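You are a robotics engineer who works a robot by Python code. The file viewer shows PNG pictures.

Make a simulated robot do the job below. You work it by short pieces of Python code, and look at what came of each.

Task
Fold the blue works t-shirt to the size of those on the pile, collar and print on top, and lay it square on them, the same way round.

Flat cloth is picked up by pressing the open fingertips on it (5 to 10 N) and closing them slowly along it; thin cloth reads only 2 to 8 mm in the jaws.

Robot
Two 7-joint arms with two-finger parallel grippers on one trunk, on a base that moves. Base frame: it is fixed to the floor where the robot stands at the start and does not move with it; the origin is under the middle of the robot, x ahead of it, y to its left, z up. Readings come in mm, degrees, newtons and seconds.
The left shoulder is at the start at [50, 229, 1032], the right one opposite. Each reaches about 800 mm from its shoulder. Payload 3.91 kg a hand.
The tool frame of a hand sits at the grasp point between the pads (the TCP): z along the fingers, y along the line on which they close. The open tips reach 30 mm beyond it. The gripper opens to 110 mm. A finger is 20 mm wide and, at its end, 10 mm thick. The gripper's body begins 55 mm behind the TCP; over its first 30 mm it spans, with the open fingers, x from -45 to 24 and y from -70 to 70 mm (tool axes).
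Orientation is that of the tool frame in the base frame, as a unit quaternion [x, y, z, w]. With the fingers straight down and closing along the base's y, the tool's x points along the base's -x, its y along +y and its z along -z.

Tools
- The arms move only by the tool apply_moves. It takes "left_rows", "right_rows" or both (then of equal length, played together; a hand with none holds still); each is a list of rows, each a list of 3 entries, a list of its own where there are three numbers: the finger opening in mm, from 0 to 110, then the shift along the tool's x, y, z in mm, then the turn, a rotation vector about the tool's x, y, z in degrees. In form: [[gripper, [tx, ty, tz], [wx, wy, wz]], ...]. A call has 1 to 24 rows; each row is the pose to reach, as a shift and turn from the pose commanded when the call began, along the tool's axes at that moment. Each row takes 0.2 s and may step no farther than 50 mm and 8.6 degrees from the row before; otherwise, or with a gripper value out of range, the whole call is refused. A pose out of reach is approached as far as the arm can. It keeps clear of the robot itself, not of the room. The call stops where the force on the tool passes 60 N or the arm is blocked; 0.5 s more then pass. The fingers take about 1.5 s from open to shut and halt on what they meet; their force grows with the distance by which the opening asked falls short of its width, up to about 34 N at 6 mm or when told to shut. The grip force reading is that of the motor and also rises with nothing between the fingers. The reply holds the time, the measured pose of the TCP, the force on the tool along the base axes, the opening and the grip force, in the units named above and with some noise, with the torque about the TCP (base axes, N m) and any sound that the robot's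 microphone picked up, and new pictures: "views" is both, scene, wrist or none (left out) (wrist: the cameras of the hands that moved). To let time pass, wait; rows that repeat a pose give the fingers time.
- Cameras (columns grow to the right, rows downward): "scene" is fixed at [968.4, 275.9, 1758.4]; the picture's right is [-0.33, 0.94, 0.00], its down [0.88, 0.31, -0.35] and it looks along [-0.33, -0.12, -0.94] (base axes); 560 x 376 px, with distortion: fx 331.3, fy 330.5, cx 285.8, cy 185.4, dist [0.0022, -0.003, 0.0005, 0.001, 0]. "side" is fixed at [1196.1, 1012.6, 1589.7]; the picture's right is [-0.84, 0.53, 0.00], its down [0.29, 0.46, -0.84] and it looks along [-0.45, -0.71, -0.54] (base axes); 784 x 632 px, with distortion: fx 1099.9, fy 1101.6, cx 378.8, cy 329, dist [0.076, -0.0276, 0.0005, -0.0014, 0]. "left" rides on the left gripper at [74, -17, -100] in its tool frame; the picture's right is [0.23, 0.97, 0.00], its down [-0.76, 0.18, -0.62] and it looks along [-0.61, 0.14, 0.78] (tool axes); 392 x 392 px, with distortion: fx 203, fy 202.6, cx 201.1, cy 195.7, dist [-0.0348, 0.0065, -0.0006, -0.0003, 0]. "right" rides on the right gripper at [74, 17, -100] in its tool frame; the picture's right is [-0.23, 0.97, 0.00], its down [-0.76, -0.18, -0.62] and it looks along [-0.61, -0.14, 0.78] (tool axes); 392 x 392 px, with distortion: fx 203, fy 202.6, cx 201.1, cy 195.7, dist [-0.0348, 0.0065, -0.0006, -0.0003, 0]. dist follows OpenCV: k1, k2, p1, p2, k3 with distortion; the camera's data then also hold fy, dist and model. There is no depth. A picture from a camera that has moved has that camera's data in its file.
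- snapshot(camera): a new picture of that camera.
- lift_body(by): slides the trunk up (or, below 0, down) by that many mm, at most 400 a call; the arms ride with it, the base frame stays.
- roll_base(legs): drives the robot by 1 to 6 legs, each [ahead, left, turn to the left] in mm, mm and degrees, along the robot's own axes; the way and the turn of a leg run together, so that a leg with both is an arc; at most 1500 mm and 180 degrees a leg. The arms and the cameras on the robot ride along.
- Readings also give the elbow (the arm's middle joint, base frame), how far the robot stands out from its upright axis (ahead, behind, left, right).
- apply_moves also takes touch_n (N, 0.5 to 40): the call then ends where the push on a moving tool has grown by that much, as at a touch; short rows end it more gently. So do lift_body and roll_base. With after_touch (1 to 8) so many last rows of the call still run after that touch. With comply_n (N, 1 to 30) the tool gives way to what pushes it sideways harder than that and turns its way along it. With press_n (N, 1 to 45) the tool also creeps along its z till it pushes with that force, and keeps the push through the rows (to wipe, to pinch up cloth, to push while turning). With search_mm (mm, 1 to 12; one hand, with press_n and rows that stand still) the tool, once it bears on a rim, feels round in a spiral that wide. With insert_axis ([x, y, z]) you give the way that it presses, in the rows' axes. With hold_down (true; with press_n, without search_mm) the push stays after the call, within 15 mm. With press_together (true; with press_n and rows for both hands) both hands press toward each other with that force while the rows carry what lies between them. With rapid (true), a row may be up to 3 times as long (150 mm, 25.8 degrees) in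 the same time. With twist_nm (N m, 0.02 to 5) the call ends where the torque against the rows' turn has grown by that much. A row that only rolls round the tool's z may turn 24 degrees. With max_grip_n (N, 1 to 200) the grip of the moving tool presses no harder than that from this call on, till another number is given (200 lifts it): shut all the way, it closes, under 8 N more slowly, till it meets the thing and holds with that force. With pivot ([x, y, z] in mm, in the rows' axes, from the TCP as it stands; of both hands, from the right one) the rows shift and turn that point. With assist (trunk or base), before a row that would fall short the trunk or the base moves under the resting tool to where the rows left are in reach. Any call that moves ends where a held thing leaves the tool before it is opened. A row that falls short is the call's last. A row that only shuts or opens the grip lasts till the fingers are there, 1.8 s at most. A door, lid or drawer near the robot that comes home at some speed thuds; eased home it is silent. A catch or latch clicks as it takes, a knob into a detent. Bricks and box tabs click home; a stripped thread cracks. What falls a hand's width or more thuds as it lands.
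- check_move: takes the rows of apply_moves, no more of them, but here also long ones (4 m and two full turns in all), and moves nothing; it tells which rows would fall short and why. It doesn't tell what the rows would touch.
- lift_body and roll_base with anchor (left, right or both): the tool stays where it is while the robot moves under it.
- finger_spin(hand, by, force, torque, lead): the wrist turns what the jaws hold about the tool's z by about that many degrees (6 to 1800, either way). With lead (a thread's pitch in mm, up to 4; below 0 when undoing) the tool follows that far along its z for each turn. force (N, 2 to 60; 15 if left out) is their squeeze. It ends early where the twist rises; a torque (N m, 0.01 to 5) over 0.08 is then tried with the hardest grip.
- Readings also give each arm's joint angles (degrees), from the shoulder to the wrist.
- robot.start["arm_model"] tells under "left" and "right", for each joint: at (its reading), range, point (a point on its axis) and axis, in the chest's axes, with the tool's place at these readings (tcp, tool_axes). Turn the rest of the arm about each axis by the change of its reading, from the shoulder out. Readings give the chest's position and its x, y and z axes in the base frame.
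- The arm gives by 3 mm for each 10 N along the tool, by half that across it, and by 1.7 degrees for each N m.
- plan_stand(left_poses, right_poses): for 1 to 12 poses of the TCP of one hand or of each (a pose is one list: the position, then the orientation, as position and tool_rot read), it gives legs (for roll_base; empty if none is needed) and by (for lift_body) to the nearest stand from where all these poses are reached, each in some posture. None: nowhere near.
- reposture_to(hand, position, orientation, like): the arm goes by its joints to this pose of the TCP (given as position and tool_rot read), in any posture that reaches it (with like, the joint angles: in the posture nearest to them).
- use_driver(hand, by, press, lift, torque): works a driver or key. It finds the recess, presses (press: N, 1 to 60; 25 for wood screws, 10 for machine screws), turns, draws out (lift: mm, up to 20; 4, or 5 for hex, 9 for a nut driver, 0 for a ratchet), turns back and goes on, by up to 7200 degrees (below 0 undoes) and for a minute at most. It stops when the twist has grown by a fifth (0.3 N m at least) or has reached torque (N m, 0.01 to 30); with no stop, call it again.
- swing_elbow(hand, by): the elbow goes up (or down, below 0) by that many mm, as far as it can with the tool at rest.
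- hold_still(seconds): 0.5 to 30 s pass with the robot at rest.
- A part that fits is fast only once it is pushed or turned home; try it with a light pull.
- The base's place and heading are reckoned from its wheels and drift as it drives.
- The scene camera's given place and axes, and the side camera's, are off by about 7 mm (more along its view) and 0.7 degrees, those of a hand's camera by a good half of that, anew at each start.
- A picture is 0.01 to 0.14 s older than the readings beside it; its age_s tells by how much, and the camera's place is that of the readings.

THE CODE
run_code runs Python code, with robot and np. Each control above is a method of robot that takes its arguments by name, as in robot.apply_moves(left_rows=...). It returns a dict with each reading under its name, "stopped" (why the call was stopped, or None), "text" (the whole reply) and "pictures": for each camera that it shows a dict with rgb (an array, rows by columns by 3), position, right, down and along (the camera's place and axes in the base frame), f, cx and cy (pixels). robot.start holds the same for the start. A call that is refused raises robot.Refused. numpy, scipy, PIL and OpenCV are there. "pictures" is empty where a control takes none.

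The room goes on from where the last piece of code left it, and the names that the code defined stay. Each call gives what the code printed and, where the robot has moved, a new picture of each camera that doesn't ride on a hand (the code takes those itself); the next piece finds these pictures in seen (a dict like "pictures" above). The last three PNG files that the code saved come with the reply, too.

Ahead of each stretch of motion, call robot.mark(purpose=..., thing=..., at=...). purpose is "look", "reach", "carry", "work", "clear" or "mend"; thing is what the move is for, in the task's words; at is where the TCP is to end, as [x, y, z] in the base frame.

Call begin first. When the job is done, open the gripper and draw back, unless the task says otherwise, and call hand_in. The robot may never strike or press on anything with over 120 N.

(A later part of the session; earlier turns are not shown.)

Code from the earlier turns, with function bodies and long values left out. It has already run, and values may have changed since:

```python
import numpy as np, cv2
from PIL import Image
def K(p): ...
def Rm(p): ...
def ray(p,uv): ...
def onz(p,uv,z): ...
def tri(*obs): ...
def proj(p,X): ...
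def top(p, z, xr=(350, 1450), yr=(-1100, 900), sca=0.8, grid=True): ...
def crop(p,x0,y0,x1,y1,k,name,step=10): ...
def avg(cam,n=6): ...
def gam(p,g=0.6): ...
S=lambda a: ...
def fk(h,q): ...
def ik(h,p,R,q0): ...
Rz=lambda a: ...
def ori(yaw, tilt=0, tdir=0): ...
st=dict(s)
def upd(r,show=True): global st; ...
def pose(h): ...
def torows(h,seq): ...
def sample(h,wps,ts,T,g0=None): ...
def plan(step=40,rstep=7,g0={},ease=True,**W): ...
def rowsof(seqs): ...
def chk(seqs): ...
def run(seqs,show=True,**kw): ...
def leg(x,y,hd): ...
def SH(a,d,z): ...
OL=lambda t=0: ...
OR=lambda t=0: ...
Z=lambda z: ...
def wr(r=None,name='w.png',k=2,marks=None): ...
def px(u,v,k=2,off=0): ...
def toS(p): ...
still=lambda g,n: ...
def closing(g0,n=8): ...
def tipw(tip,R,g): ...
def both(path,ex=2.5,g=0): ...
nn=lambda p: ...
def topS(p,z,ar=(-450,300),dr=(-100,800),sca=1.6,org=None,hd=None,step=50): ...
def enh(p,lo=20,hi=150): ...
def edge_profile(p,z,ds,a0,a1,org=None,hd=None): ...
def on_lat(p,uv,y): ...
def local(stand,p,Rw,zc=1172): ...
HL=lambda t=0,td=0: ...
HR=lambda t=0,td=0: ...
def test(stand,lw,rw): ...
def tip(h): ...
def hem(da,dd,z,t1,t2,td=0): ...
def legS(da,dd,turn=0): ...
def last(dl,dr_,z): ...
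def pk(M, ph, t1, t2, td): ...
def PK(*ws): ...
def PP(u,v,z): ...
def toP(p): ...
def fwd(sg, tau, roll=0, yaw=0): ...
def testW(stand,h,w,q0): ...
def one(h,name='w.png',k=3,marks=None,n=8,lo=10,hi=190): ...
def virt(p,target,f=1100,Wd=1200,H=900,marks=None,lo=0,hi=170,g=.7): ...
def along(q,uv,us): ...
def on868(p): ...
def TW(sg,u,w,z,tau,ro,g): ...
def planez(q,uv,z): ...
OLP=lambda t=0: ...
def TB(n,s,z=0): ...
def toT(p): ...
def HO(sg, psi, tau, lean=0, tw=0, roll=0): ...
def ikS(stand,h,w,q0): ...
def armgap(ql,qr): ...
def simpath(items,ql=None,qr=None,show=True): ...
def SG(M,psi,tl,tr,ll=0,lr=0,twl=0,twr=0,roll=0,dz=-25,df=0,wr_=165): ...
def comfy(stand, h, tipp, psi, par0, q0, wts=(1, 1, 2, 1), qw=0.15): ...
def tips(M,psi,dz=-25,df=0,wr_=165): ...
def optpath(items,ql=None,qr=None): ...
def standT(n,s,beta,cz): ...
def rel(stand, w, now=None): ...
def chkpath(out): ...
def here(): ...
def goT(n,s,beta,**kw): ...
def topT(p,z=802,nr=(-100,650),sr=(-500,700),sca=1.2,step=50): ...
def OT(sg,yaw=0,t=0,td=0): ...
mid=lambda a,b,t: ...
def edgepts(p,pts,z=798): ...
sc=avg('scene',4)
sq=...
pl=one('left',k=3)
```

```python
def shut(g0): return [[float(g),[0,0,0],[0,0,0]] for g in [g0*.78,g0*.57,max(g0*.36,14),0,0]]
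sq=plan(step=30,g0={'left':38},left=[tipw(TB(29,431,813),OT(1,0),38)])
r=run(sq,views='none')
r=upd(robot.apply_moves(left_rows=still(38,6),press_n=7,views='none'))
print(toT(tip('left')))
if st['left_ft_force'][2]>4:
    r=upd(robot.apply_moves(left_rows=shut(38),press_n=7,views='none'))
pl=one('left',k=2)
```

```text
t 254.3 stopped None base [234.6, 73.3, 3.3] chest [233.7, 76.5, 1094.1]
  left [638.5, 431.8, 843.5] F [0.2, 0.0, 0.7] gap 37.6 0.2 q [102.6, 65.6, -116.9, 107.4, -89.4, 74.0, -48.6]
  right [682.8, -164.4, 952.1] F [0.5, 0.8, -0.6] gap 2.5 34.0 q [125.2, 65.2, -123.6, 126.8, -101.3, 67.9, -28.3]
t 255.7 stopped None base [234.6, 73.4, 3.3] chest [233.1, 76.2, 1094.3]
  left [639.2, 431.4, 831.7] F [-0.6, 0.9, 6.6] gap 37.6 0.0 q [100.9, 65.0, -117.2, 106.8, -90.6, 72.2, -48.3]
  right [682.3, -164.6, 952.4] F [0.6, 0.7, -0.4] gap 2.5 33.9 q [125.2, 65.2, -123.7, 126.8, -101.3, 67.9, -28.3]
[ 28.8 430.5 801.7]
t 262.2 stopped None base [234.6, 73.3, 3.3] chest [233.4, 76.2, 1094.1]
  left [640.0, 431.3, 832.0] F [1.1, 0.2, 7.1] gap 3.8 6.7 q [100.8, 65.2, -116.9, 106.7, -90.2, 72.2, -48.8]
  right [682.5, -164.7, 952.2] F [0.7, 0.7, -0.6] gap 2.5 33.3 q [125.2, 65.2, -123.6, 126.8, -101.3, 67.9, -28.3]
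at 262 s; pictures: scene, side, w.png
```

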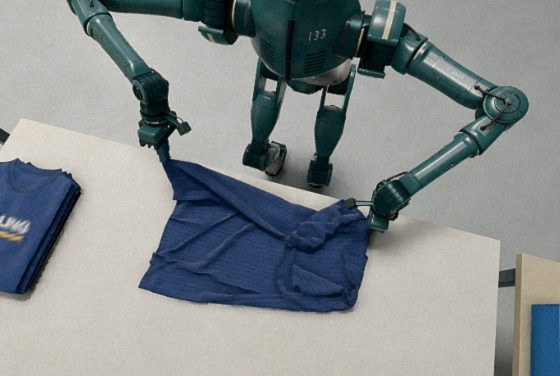

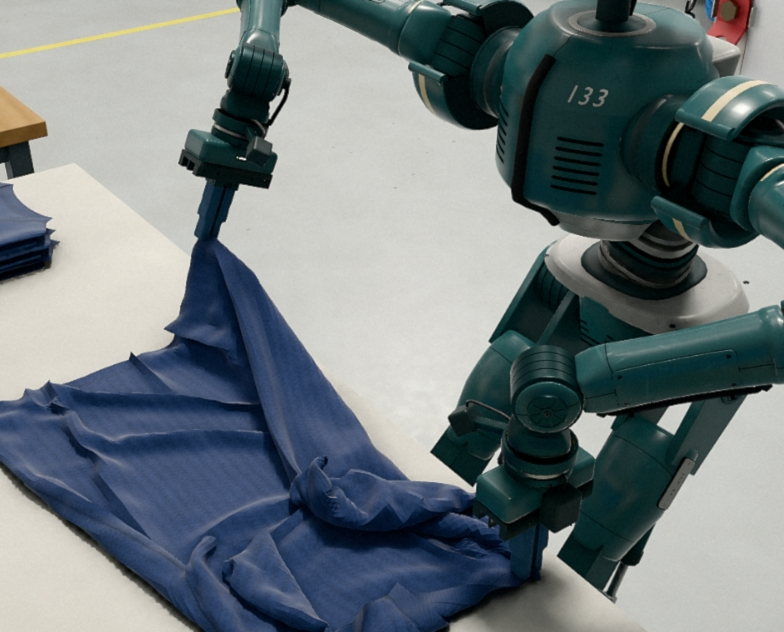

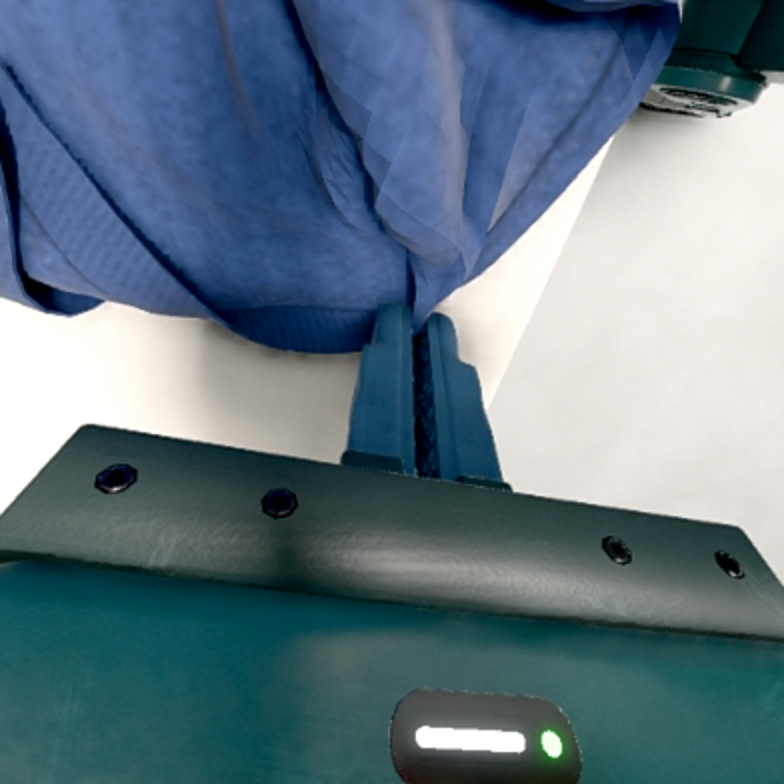

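```python
robot.mark(purpose='mend',thing='blue works t-shirt',at=[float(v) for v in TB(-60,470,1250)])
sq=plan(step=16,left=[tipw(TB(31,434,832),OT(1,0,2),0)])
r=run(sq,views='none')
pl=one('left',k=2)
```

```text
t 263.0 stopped None base [234.6, 73.3, 3.3] chest [233.6, 76.4, 1094.2]
  left [638.5, 435.0, 859.3] F [0.3, -0.1, 0.3] gap 3.1 4.7 q [103.8, 67.7, -115.1, 109.3, -90.5, 75.3, -48.5]
  right [682.8, -164.4, 952.3] F [0.6, 0.9, -0.5] gap 2.5 34.0 q [125.2, 65.2, -123.6, 126.8, -101.2, 67.9, -28.3]
at 263 s; pictures: scene, side, w.png
```

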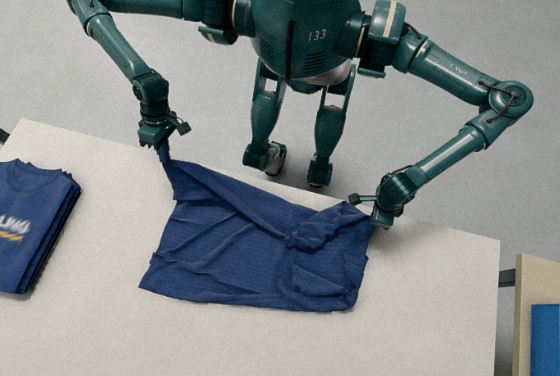

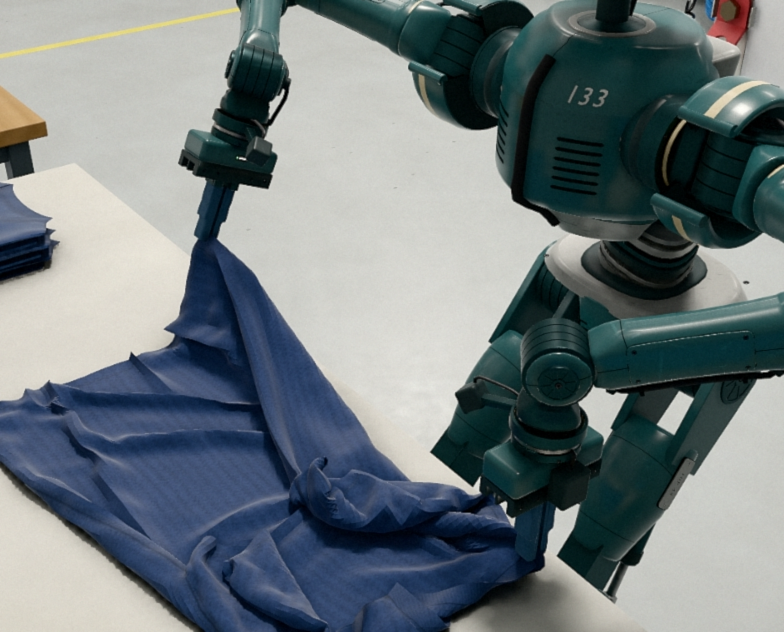

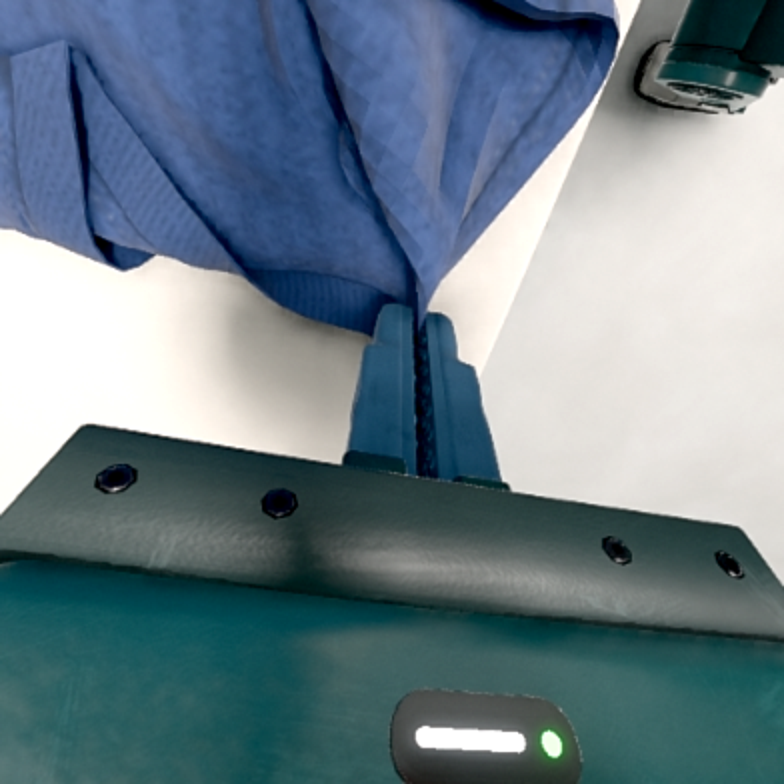

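```python
sq=plan(step=16,left=[tipw(TB(29,431,803),OT(1,0,0),0)])
r=run(sq,views='none')
r=upd(robot.apply_moves(left_rows=still(13,1),views='none'))
r=upd(robot.apply_moves(left_rows=still(0,1),views='none'))
pl=one('left',k=2)
```

```text
t 263.9 stopped None base [234.6, 73.4, 3.3] chest [233.7, 76.3, 1094.2]
  left [639.8, 432.3, 833.6] F [0.7, 0.4, 2.7] gap 3.1 4.1 q [100.3, 65.4, -115.9, 106.8, -90.7, 73.2, -48.6]
  right [682.9, -164.4, 952.2] F [0.6, 0.8, -0.5] gap 2.5 34.1 q [125.2, 65.2, -123.6, 126.8, -101.2, 67.9, -28.3]
t 264.5 stopped None base [234.6, 73.3, 3.3] chest [233.5, 76.3, 1094.2]
  left [638.9, 432.3, 833.1] F [0.3, 0.3, 1.4] gap 13.0 0.0 q [100.3, 65.4, -115.9, 106.9, -90.7, 73.1, -48.6]
  right [682.7, -164.5, 952.1] F [0.6, 0.6, -0.4] gap 2.5 34.2 q [125.2, 65.2, -123.6, 126.8, -101.2, 67.9, -28.3]
t 270.4 stopped None base [234.6, 73.3, 3.3] chest [233.5, 76.3, 1094.2]
  left [639.1, 432.2, 833.2] F [0.6, 0.3, 2.5] gap 3.4 4.8 q [100.2, 65.4, -115.9, 106.9, -90.7, 73.1, -48.6]
  right [682.7, -164.5, 952.1] F [0.6, 0.7, -0.5] gap 2.5 34.1 q [125.2, 65.2, -123.6, 126.8, -101.3, 67.9, -28.3]
at 270 s; pictures: scene, side, w.png
```

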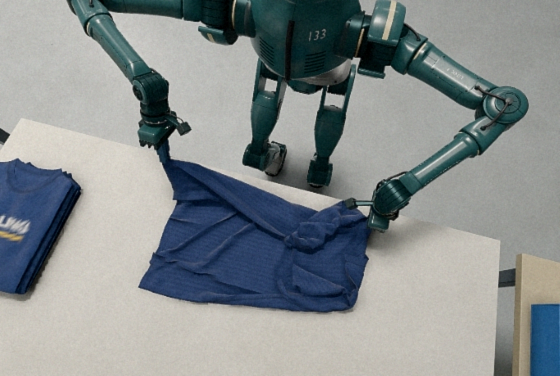

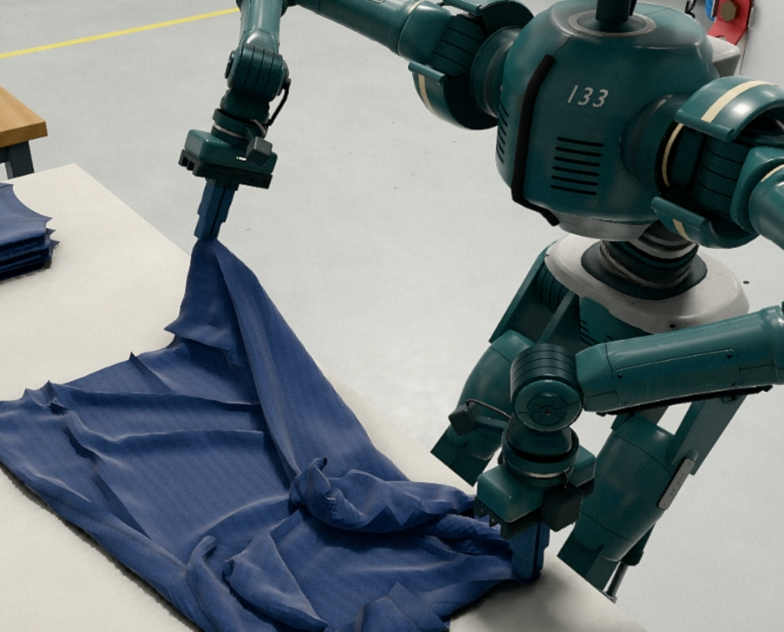

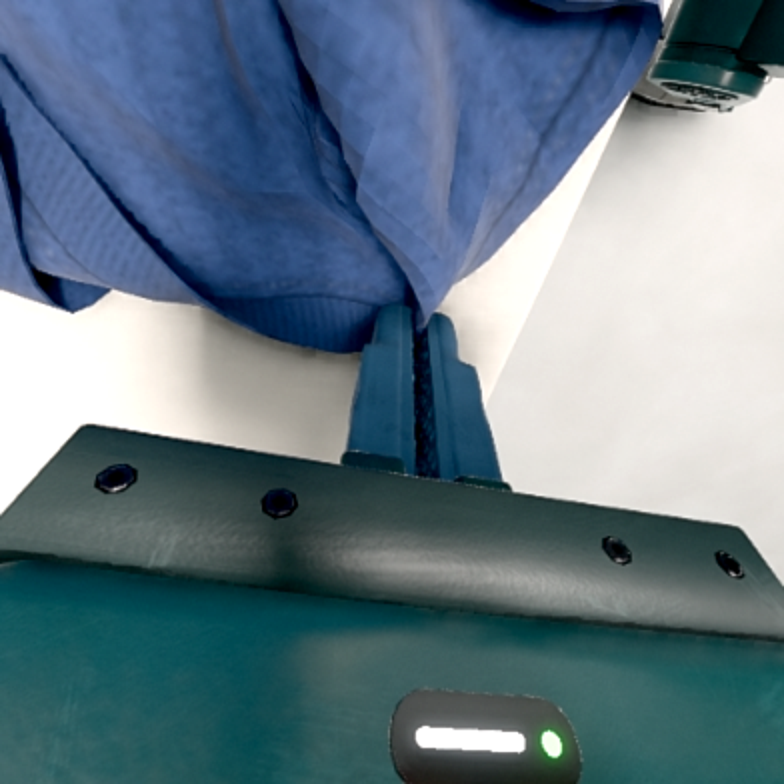

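```python
r=upd(robot.apply_moves(left_rows=still(12,1)+still(0,2),max_grip_n=200,views='none'))
pl=one('left',k=2)
```

```text
t 276.1 stopped None base [234.6, 73.3, 3.3] chest [233.6, 76.3, 1094.2]
  left [638.9, 432.2, 833.0] F [0.7, 0.2, 1.8] gap 3.2 7.4 q [100.2, 65.4, -115.9, 107.0, -90.8, 73.1, -48.5]
  right [682.8, -164.5, 952.1] F [0.5, 0.7, -0.6] gap 2.5 34.0 q [125.2, 65.2, -123.6, 126.8, -101.3, 67.9, -28.3]
at 276 s; pictures: scene, side, w.png
```

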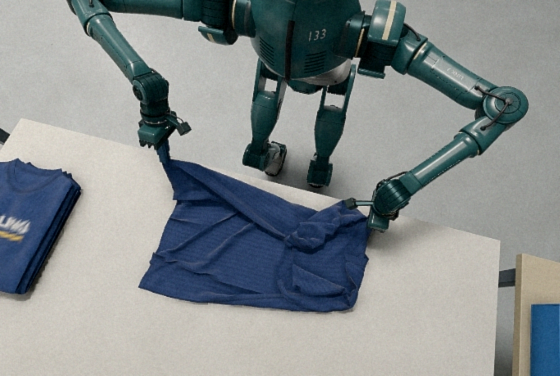

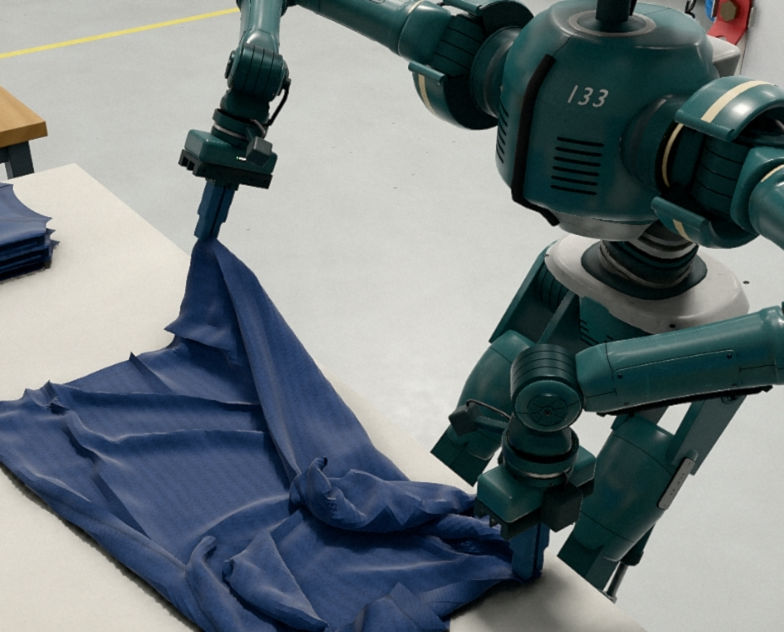

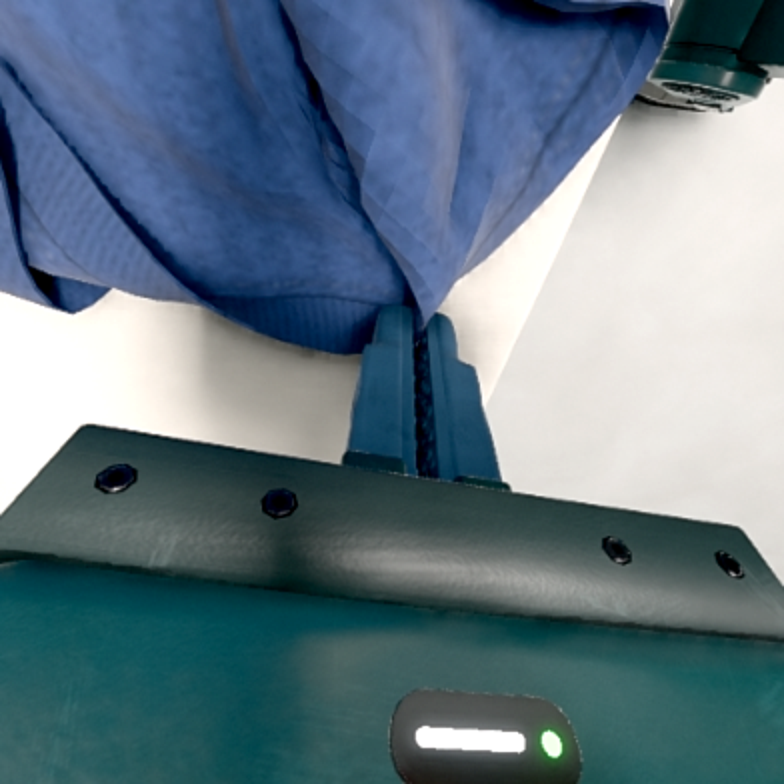

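```python
print(r['text'])
```

```text
clock: 276.1
left_position: [638.9, 432.2, 833.0]
left_tool_rot: [0.732, -0.681, -0.002, -0.001]
left_ft_force: [0.7, 0.2, 1.8]
left_mean force: [0.64, 0.15, 1.82]
left_torque: [0.02, 0.03, 0.02]
left_finger_gap: 3.2
left_finger_force: 7.4
left_joint angles: [100.2, 65.4, -115.9, 107.0, -90.8, 73.1, -48.5]
left_elbow: [399.0, 589.8, 1111.0]
right_position: [682.8, -164.5, 952.1]
right_tool_rot: [0.665, 0.715, 0.156, 0.146]
right_ft_force: [0.5, 0.7, -0.6]
right_mean force: [0.49, 0.8, -0.54]
right_torque: [-0.04, 0.07, -0.04]
right_finger_gap: 2.5
right_finger_force: 34.0
right_joint angles: [125.2, 65.2, -123.6, 126.8, -101.3, 67.9, -28.3]
right_elbow: [436.8, -416.0, 1169.0]
left joints allow a turn about the tool's z of: [120.0, -220.0]
trunk travel left (down, up): [-313.0, 190.0]
robot x, y, heading: [234.6, 73.3, 3.3]
stands out: [480.0, 300.0, 570.0, 570.0]
chest position: [233.6, 76.3, 1094.2]
chest axes: [[0.9984, 0.0566, 0.0], [-0.0566, 0.9984, 0.0], [0.0, 0.0, 1.0]]
stops so far: 1
at 276 s; pictures: none, as the robot has not moved
```

```python
robot.mark(purpose='mend',thing='blue works t-shirt',at=[float(v) for v in TB(50,445,1300)])
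sq=plan(step=28,rstep=6,left=[tipw(TB(40,436,900),OT(1,0,10),0),tipw(TB(65,445,1095),OT(1,0,32),0)],right=[tipw(TB(50,-188,1030),OT(-1,0,28),0),tipw(TB(65,-205,1228),OT(-1,0,42),0)])
chk(sq)
r=run(sq,views='none')
o=wr()
```

```text
12 rows: every row is in reach
t 278.9 stopped None base [234.6, 73.4, 3.3] chest [233.7, 76.4, 1094.4]
  left [659.7, 447.5, 1120.3] F [0.2, -0.6, -0.3] gap 3.1 7.2 q [127.8, 73.7, -96.3, 113.2, -88.8, 88.9, -50.0]
  right [697.9, -201.3, 1250.2] F [0.9, 1.0, -1.4] gap 2.5 33.9 q [150.9, 60.6, -106.8, 103.9, -81.2, 87.2, -48.7]
at 280 s; pictures: scene, side, w.png
```

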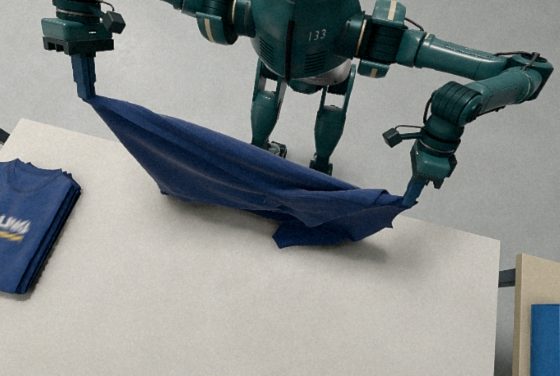

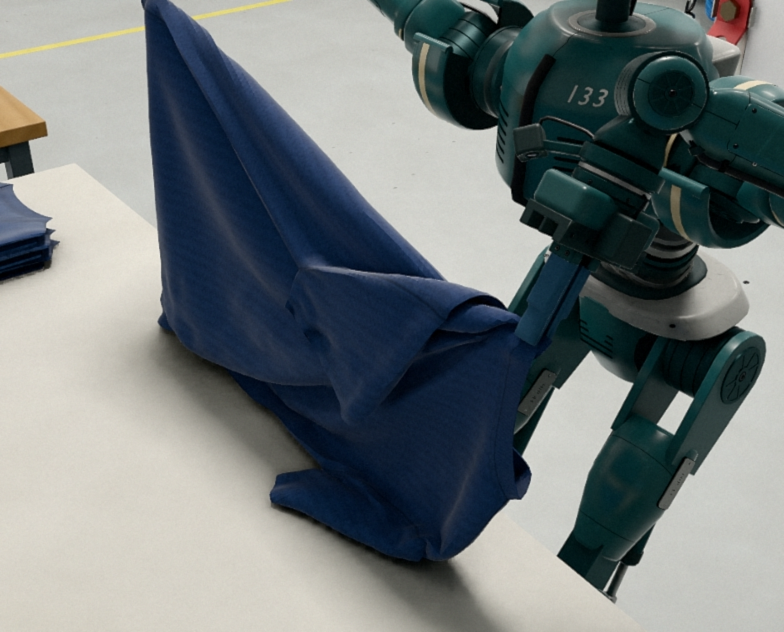

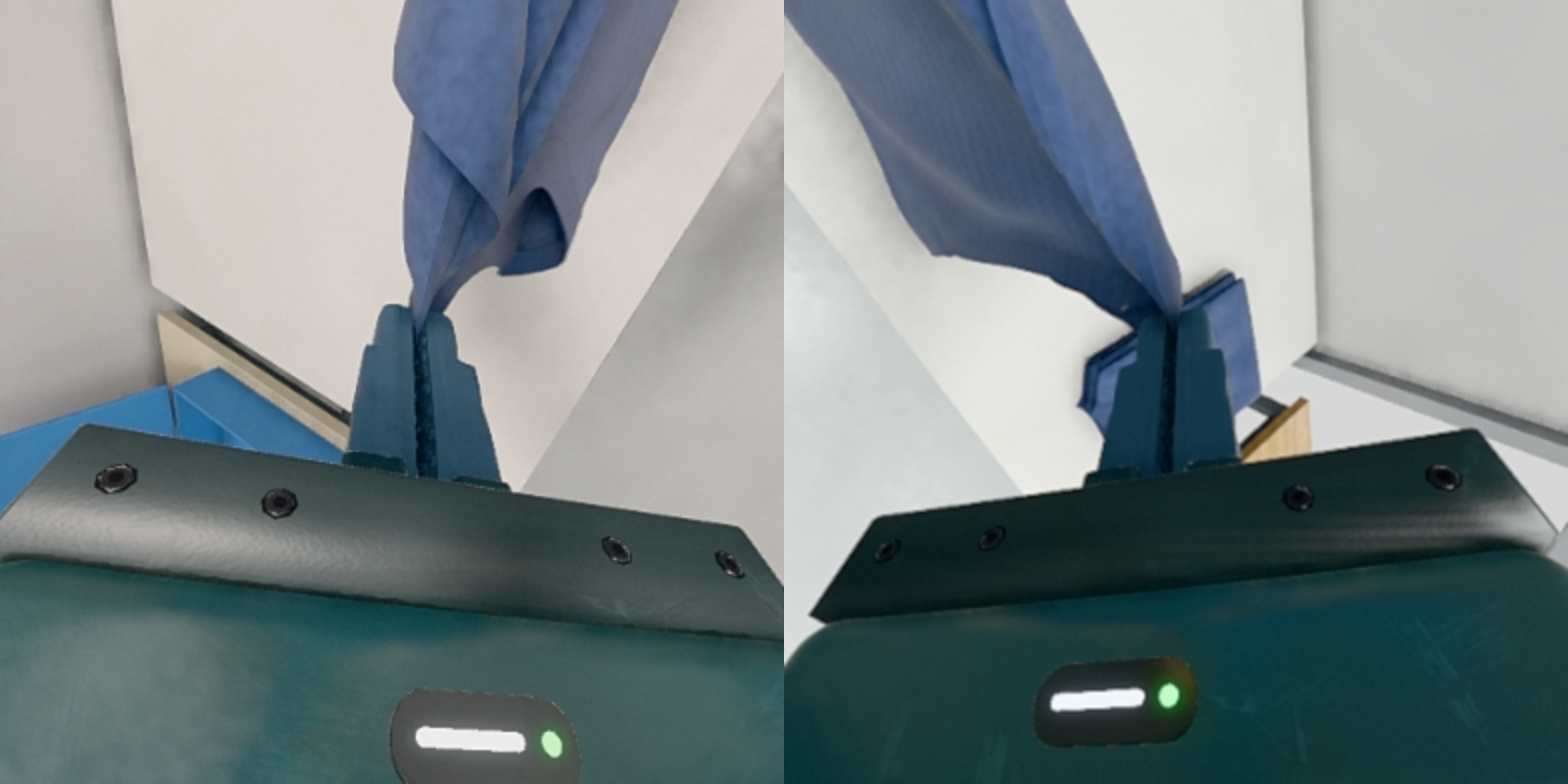

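```python
sq=plan(step=20,left=[tipw(TB(65,452,1105),OT(1,0,32),0)],right=[tipw(TB(65,-213,1238),OT(-1,0,42),0)])
r=run(sq,views='none')
r=upd(robot.lift_body(by=185))
o=wr()
```

```text
t 281.0 stopped None base [234.6, 73.3, 3.3] chest [233.6, 76.3, 1094.4]
  left [657.4, 454.7, 1130.0] F [0.4, -1.1, 0.1] gap 3.1 6.8 q [128.5, 74.0, -95.4, 111.9, -88.0, 90.2, -51.7]
  right [698.9, -209.7, 1260.3] F [0.3, 1.5, -1.3] gap 2.5 33.8 q [151.1, 60.3, -106.2, 101.0, -80.2, 88.5, -51.1]
t 284.2 stopped None base [234.6, 73.3, 3.3] chest [234.1, 76.7, 1278.6]
  left [657.7, 454.6, 1314.5] F [0.4, -1.1, 0.1] gap 3.1 7.0 q [130.6, 73.9, -97.7, 111.8, -87.6, 89.8, -51.6]
  right [700.1, -209.9, 1444.6] F [0.2, 1.4, -1.3] gap 2.5 34.2 q [151.6, 60.1, -106.9, 100.8, -79.9, 88.2, -51.3]
at 285 s; pictures: scene, side, w.png
```

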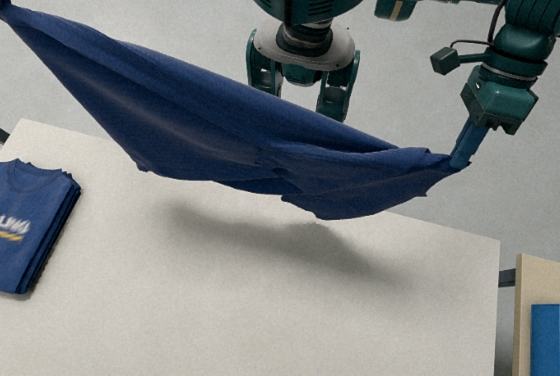

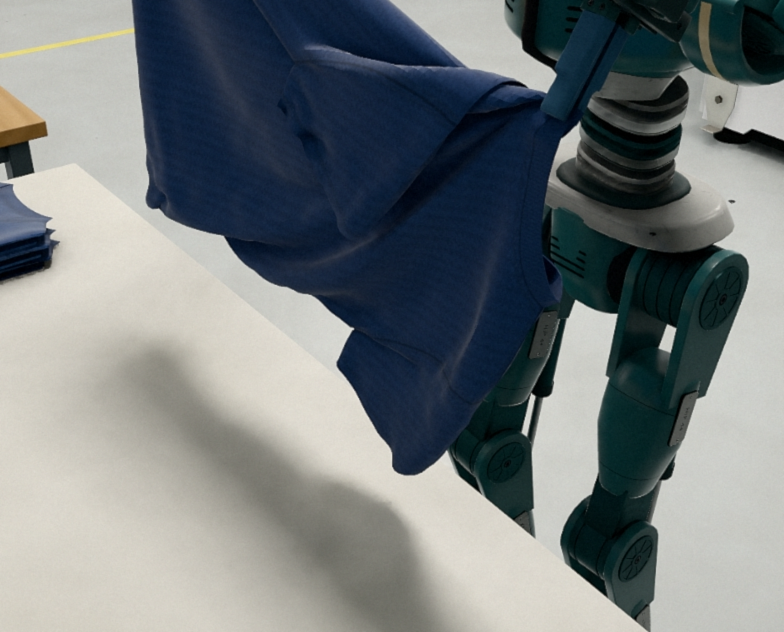

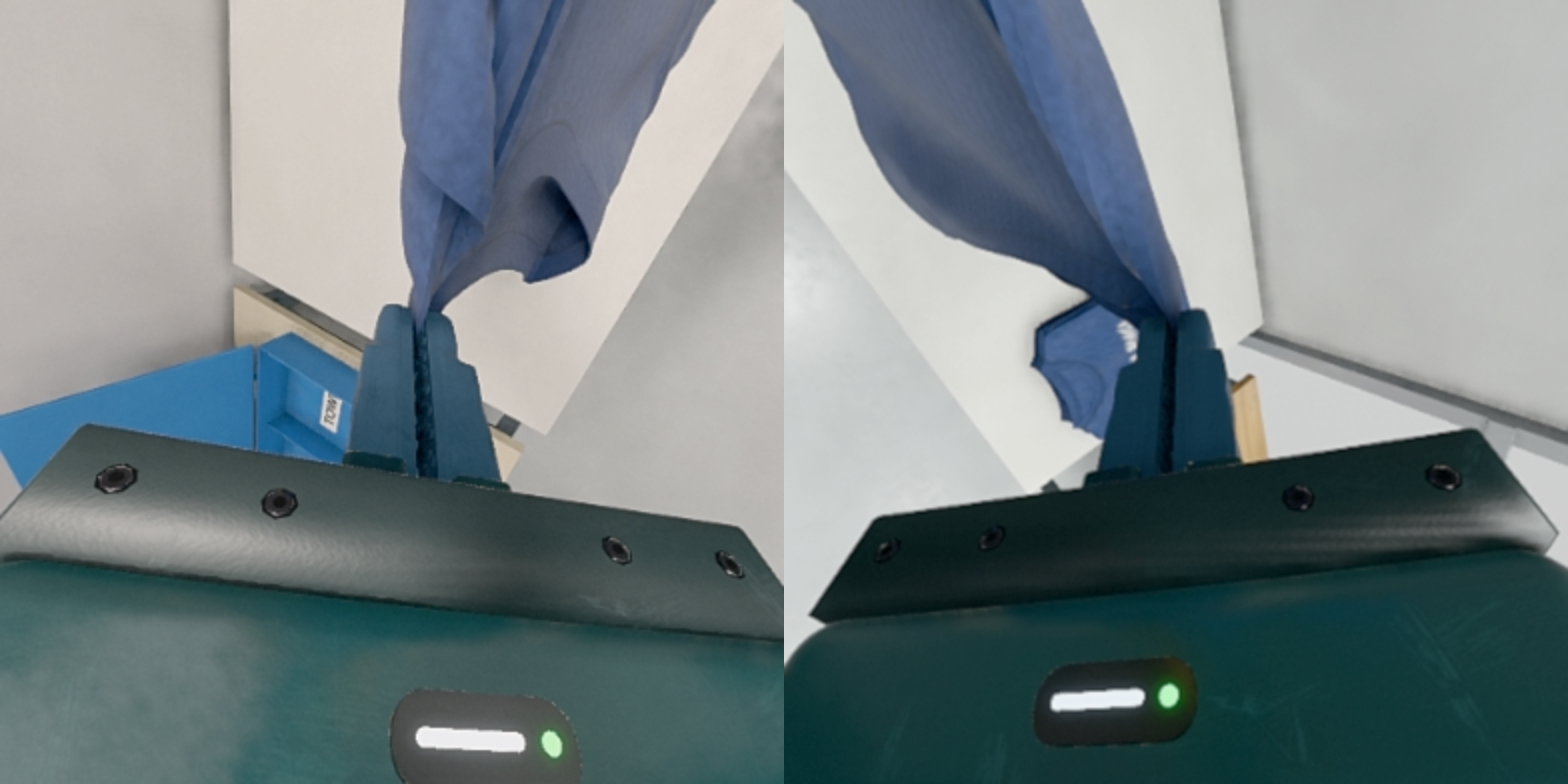

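```python
r=goT(-535,108,0)
r=upd(robot.lift_body(by=-215))
L0=toT(tip('left'));R0_=toT(tip('right'));print(L0,R0_)
sq=plan(step=32,rstep=6,left=[tipw(TB(-62,458,930),OT(1,0,28),0)],right=[tipw(TB(-55,-211,1063),OT(-1,0,35),0)])
chk(sq)
o=wr()
```

```text
t 286.6 stopped None base [104.7, 75.9, 4.1] chest [101.7, 74.7, 1278.4]
  left [519.4, 459.3, 1314.3] F [0.6, -1.1, 0.1] gap 3.1 7.3 q [130.6, 73.8, -97.7, 112.0, -87.9, 89.8, -51.7]
  right [572.0, -204.4, 1444.6] F [0.4, 1.6, -1.3] gap 2.5 33.7 q [151.6, 60.1, -106.9, 100.8, -79.9, 88.2, -51.2]
base nT [-529.  113.    0.] tips [ -73.  467. 1289.] [ -62. -199. 1422.]
t 290.2 stopped None base [104.4, 75.8, 4.1] chest [100.8, 74.6, 1063.4]
  left [518.3, 458.8, 1100.3] F [0.4, -1.3, 0.2] gap 3.1 7.1 q [130.3, 73.7, -97.3, 111.9, -87.9, 90.0, -51.6]
  right [570.3, -204.1, 1230.5] F [0.4, 1.4, -1.5] gap 2.5 34.0 q [151.5, 60.1, -106.7, 100.8, -80.0, 88.3, -51.2]
[ -74.   466.4 1074.9] [ -63.5 -198.5 1208.2]
6 rows: every row is in reach
at 291 s; pictures: scene, side, w.png
```

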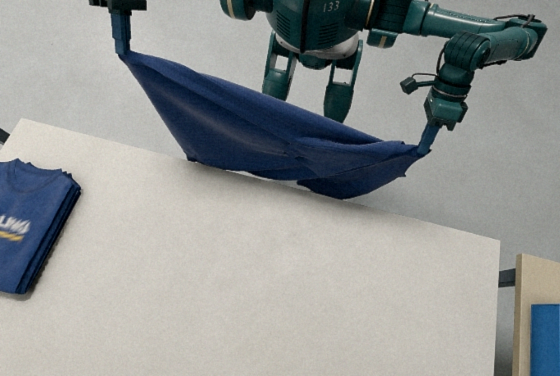

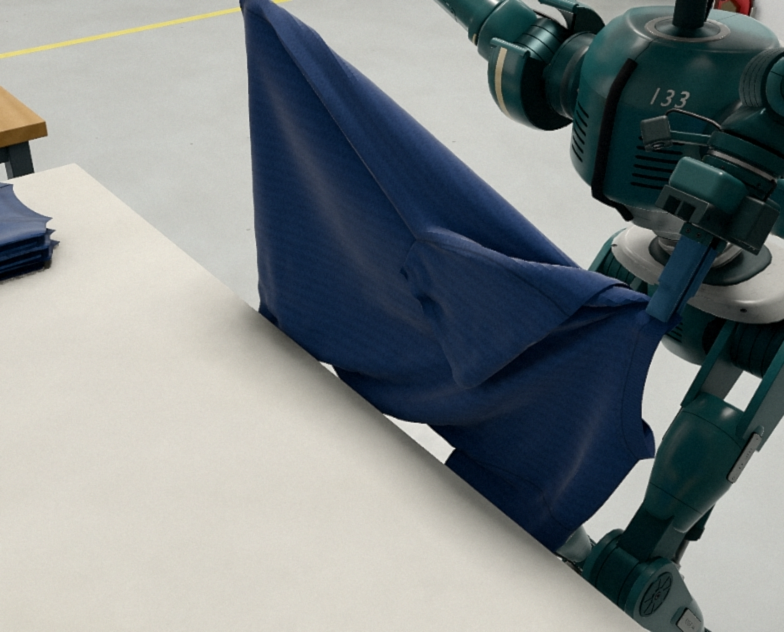

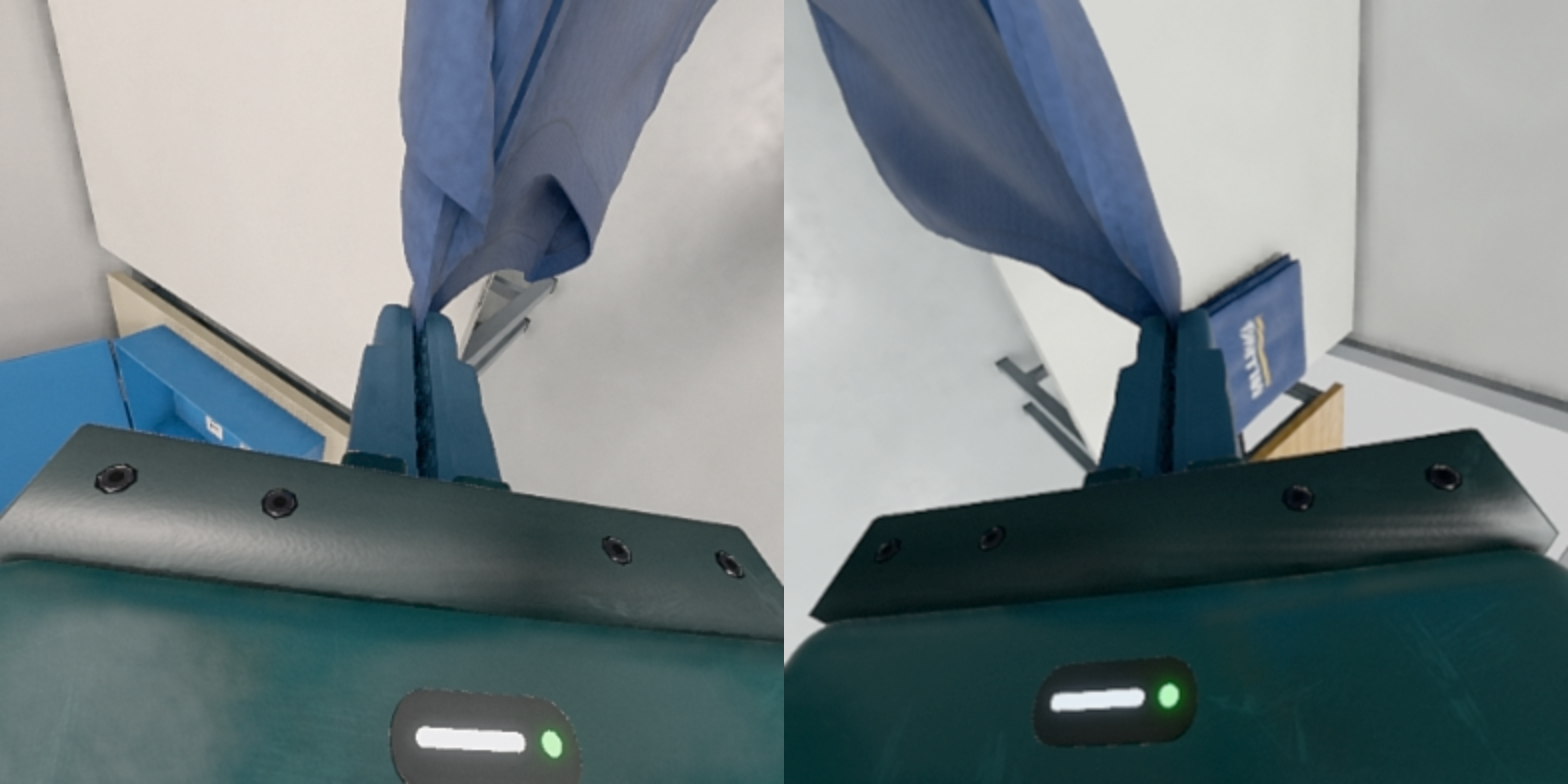

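```python
def sq2(nl,zl,ang,tl,tr,sl=465,sr=-204,off=134):
    return tipw(TB(nl,sl,zl),OT(1,0,tl),0),tipw(TB(nl+off*np.sin(np.radians(ang)),sr,zl+off*np.cos(np.radians(ang))),OT(-1,0,tr),0)
ws=[sq2(-58,935,4,22,32),sq2(-22,868,35,12,28),sq2(26,838,80,8,28)]
sq=plan(step=32,rstep=6,**PK(*ws))
chk(sq)
r=run(sq,views='none')
if not r['stopped']:
    r=goT(-250,113,0.2)
o=wr()
sc=avg('scene',4);Image.fromarray(topT(enh(sc,0,190))).save('a.png')
```

```text
15 rows: every row is in reach
t 294.5 stopped None base [104.4, 75.8, 4.1] chest [100.7, 74.8, 1062.7]
  left [629.5, 465.4, 866.4] F [0.3, -1.1, 0.2] gap 3.1 6.8 q [102.7, 51.7, -111.4, 79.3, -83.3, 73.2, -64.2]
  right [797.3, -193.4, 886.9] F [-0.2, 1.3, -0.6] gap 2.5 33.8 q [102.5, 37.5, -116.7, 62.2, -84.1, 52.2, -64.1]
t 297.1 stopped None base [382.3, 92.0, 3.8] chest [379.7, 93.8, 1062.6]
  left [910.8, 482.6, 866.9] F [0.5, -0.9, 0.2] gap 3.1 6.9 q [102.8, 51.7, -111.4, 79.2, -83.3, 73.3, -64.3]
  right [1075.8, -176.8, 887.3] F [0.1, 1.0, -0.6] gap 2.5 33.8 q [102.5, 37.4, -116.7, 62.1, -84.1, 52.2, -64.1]
base nT [-251.  109.    0.] tips [307. 463. 837.] [ 437. -206.  861.]
at 298 s; pictures: scene, side, w.png, a.png
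```

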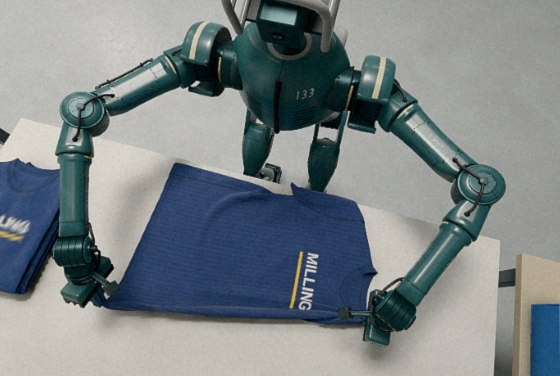

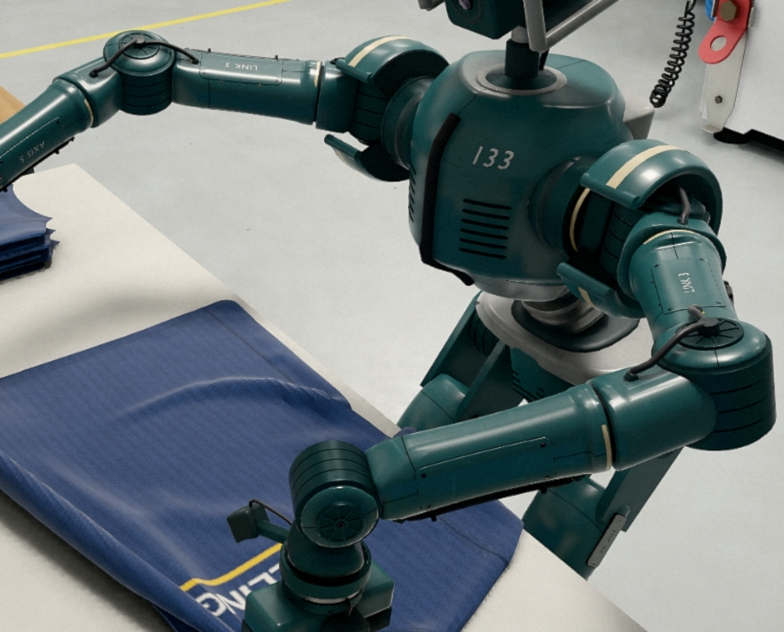

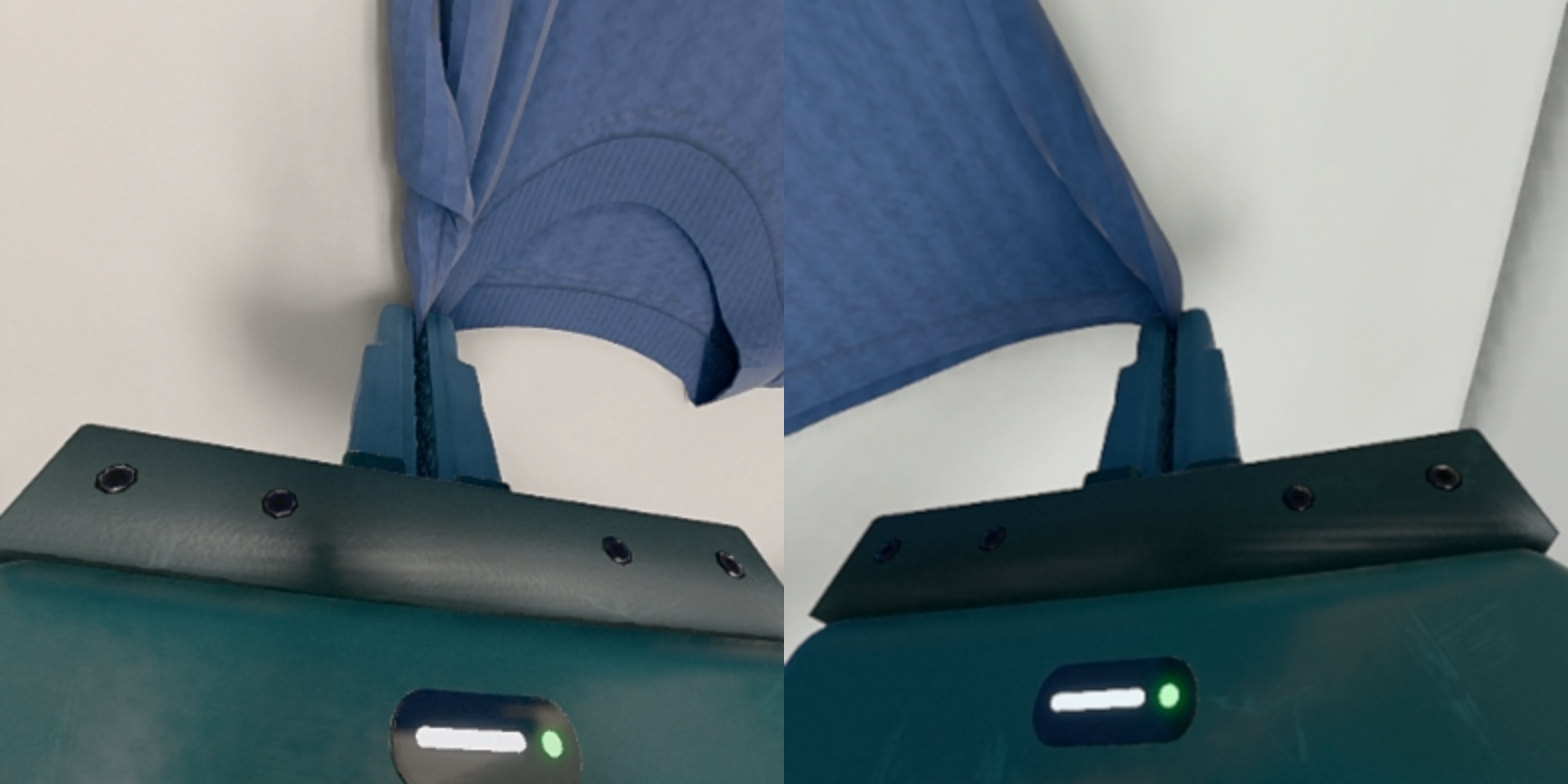

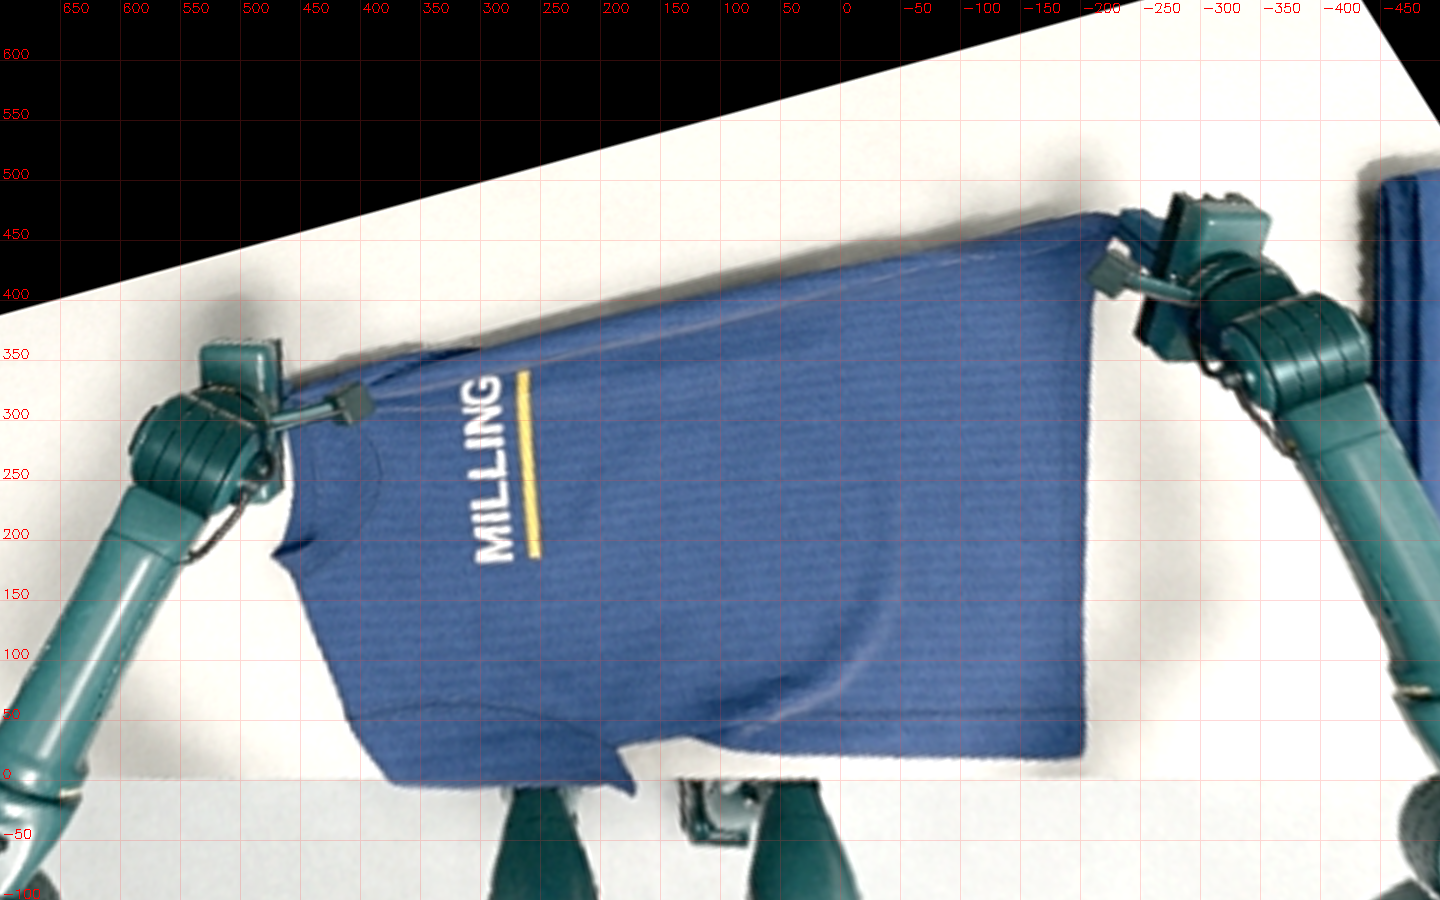

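```python
sq=plan(step=20,left=[tipw(TB(311,462,813),OT(1,0,6),0)],right=[tipw(TB(445,-205,816),OT(-1,0,27),0)])
chk(sq)
r=run(sq,views='none')
robot.mark(purpose='reach',thing='near fold line of the blue works t-shirt',at=[float(v) for v in TB(104,420,832)])
r=upd(robot.apply_moves(left_rows=still(26,1),right_rows=still(26,1),views='none'))
sq=plan(step=38,rstep=6,g0={'left':26,'right':26},left=[tipw(TB(316,466,850),OT(1,0,5),32),tipw(TB(220,445,880),OT(1,0,2),48),tipw(TB(104,421,858),OT(1,0),50)],
  right=[tipw(TB(446,-208,853),OT(-1,0,25),32),tipw(TB(280,-195,885),OT(-1,0,10),48),tipw(TB(104,-183,858),OT(-1,0),50)])
chk(sq)
r=run(sq,views='none')
pl=avg('left',8);pr=avg('right',8);sc=avg('scene',6)
a=topT(enh(pl,20,190),802,(-30,290),(290,500),3,20);b=topT(enh(pr,20,190),802,(-30,290),(-240,-30),3,20)
Image.fromarray(np.hstack([a,b])).save('b.png')
Image.fromarray(topT(enh(sc,0,190))).save('a.png')
```

```text
4 rows: every row is in reach
t 300.0 stopped None base [380.1, 90.0, 3.8] chest [380.1, 93.8, 1062.6]
  left [915.8, 481.7, 843.0] F [0.2, -0.8, 0.8] gap 3.1 6.8 q [99.6, 49.6, -111.5, 75.9, -82.8, 72.0, -65.4]
  right [1083.9, -175.0, 842.9] F [0.1, 0.8, -0.5] gap 2.5 33.8 q [96.7, 34.4, -116.2, 56.4, -83.6, 49.6, -66.3]
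t 301.0 stopped None base [380.1, 90.0, 3.8] chest [380.1, 93.8, 1062.6]
  left [915.6, 482.2, 842.9] F [0.3, -0.2, 0.7] gap 25.9 0.1 q [99.7, 49.5, -111.7, 75.9, -83.1, 72.3, -65.2]
  right [1083.9, -175.2, 843.0] F [0.1, 0.2, -0.5] gap 25.6 0.1 q [96.7, 34.4, -116.1, 56.4, -83.6, 49.7, -66.3]
11 rows: every row is in reach
t 303.7 stopped None base [380.1, 90.0, 3.8] chest [380.2, 93.9, 1062.8]
  left [714.8, 427.4, 888.9] F [0.4, -0.1, 0.6] gap 48.1 0.1 q [112.6, 74.8, -111.8, 124.7, -84.7, 86.6, -41.4]
  right [755.9, -176.1, 888.0] F [0.4, 0.5, -0.4] gap 48.4 0.1 q [121.7, 70.9, -122.6, 125.9, -83.3, 82.3, -38.5]
at 304 s; pictures: scene, side, b.png, a.png
```

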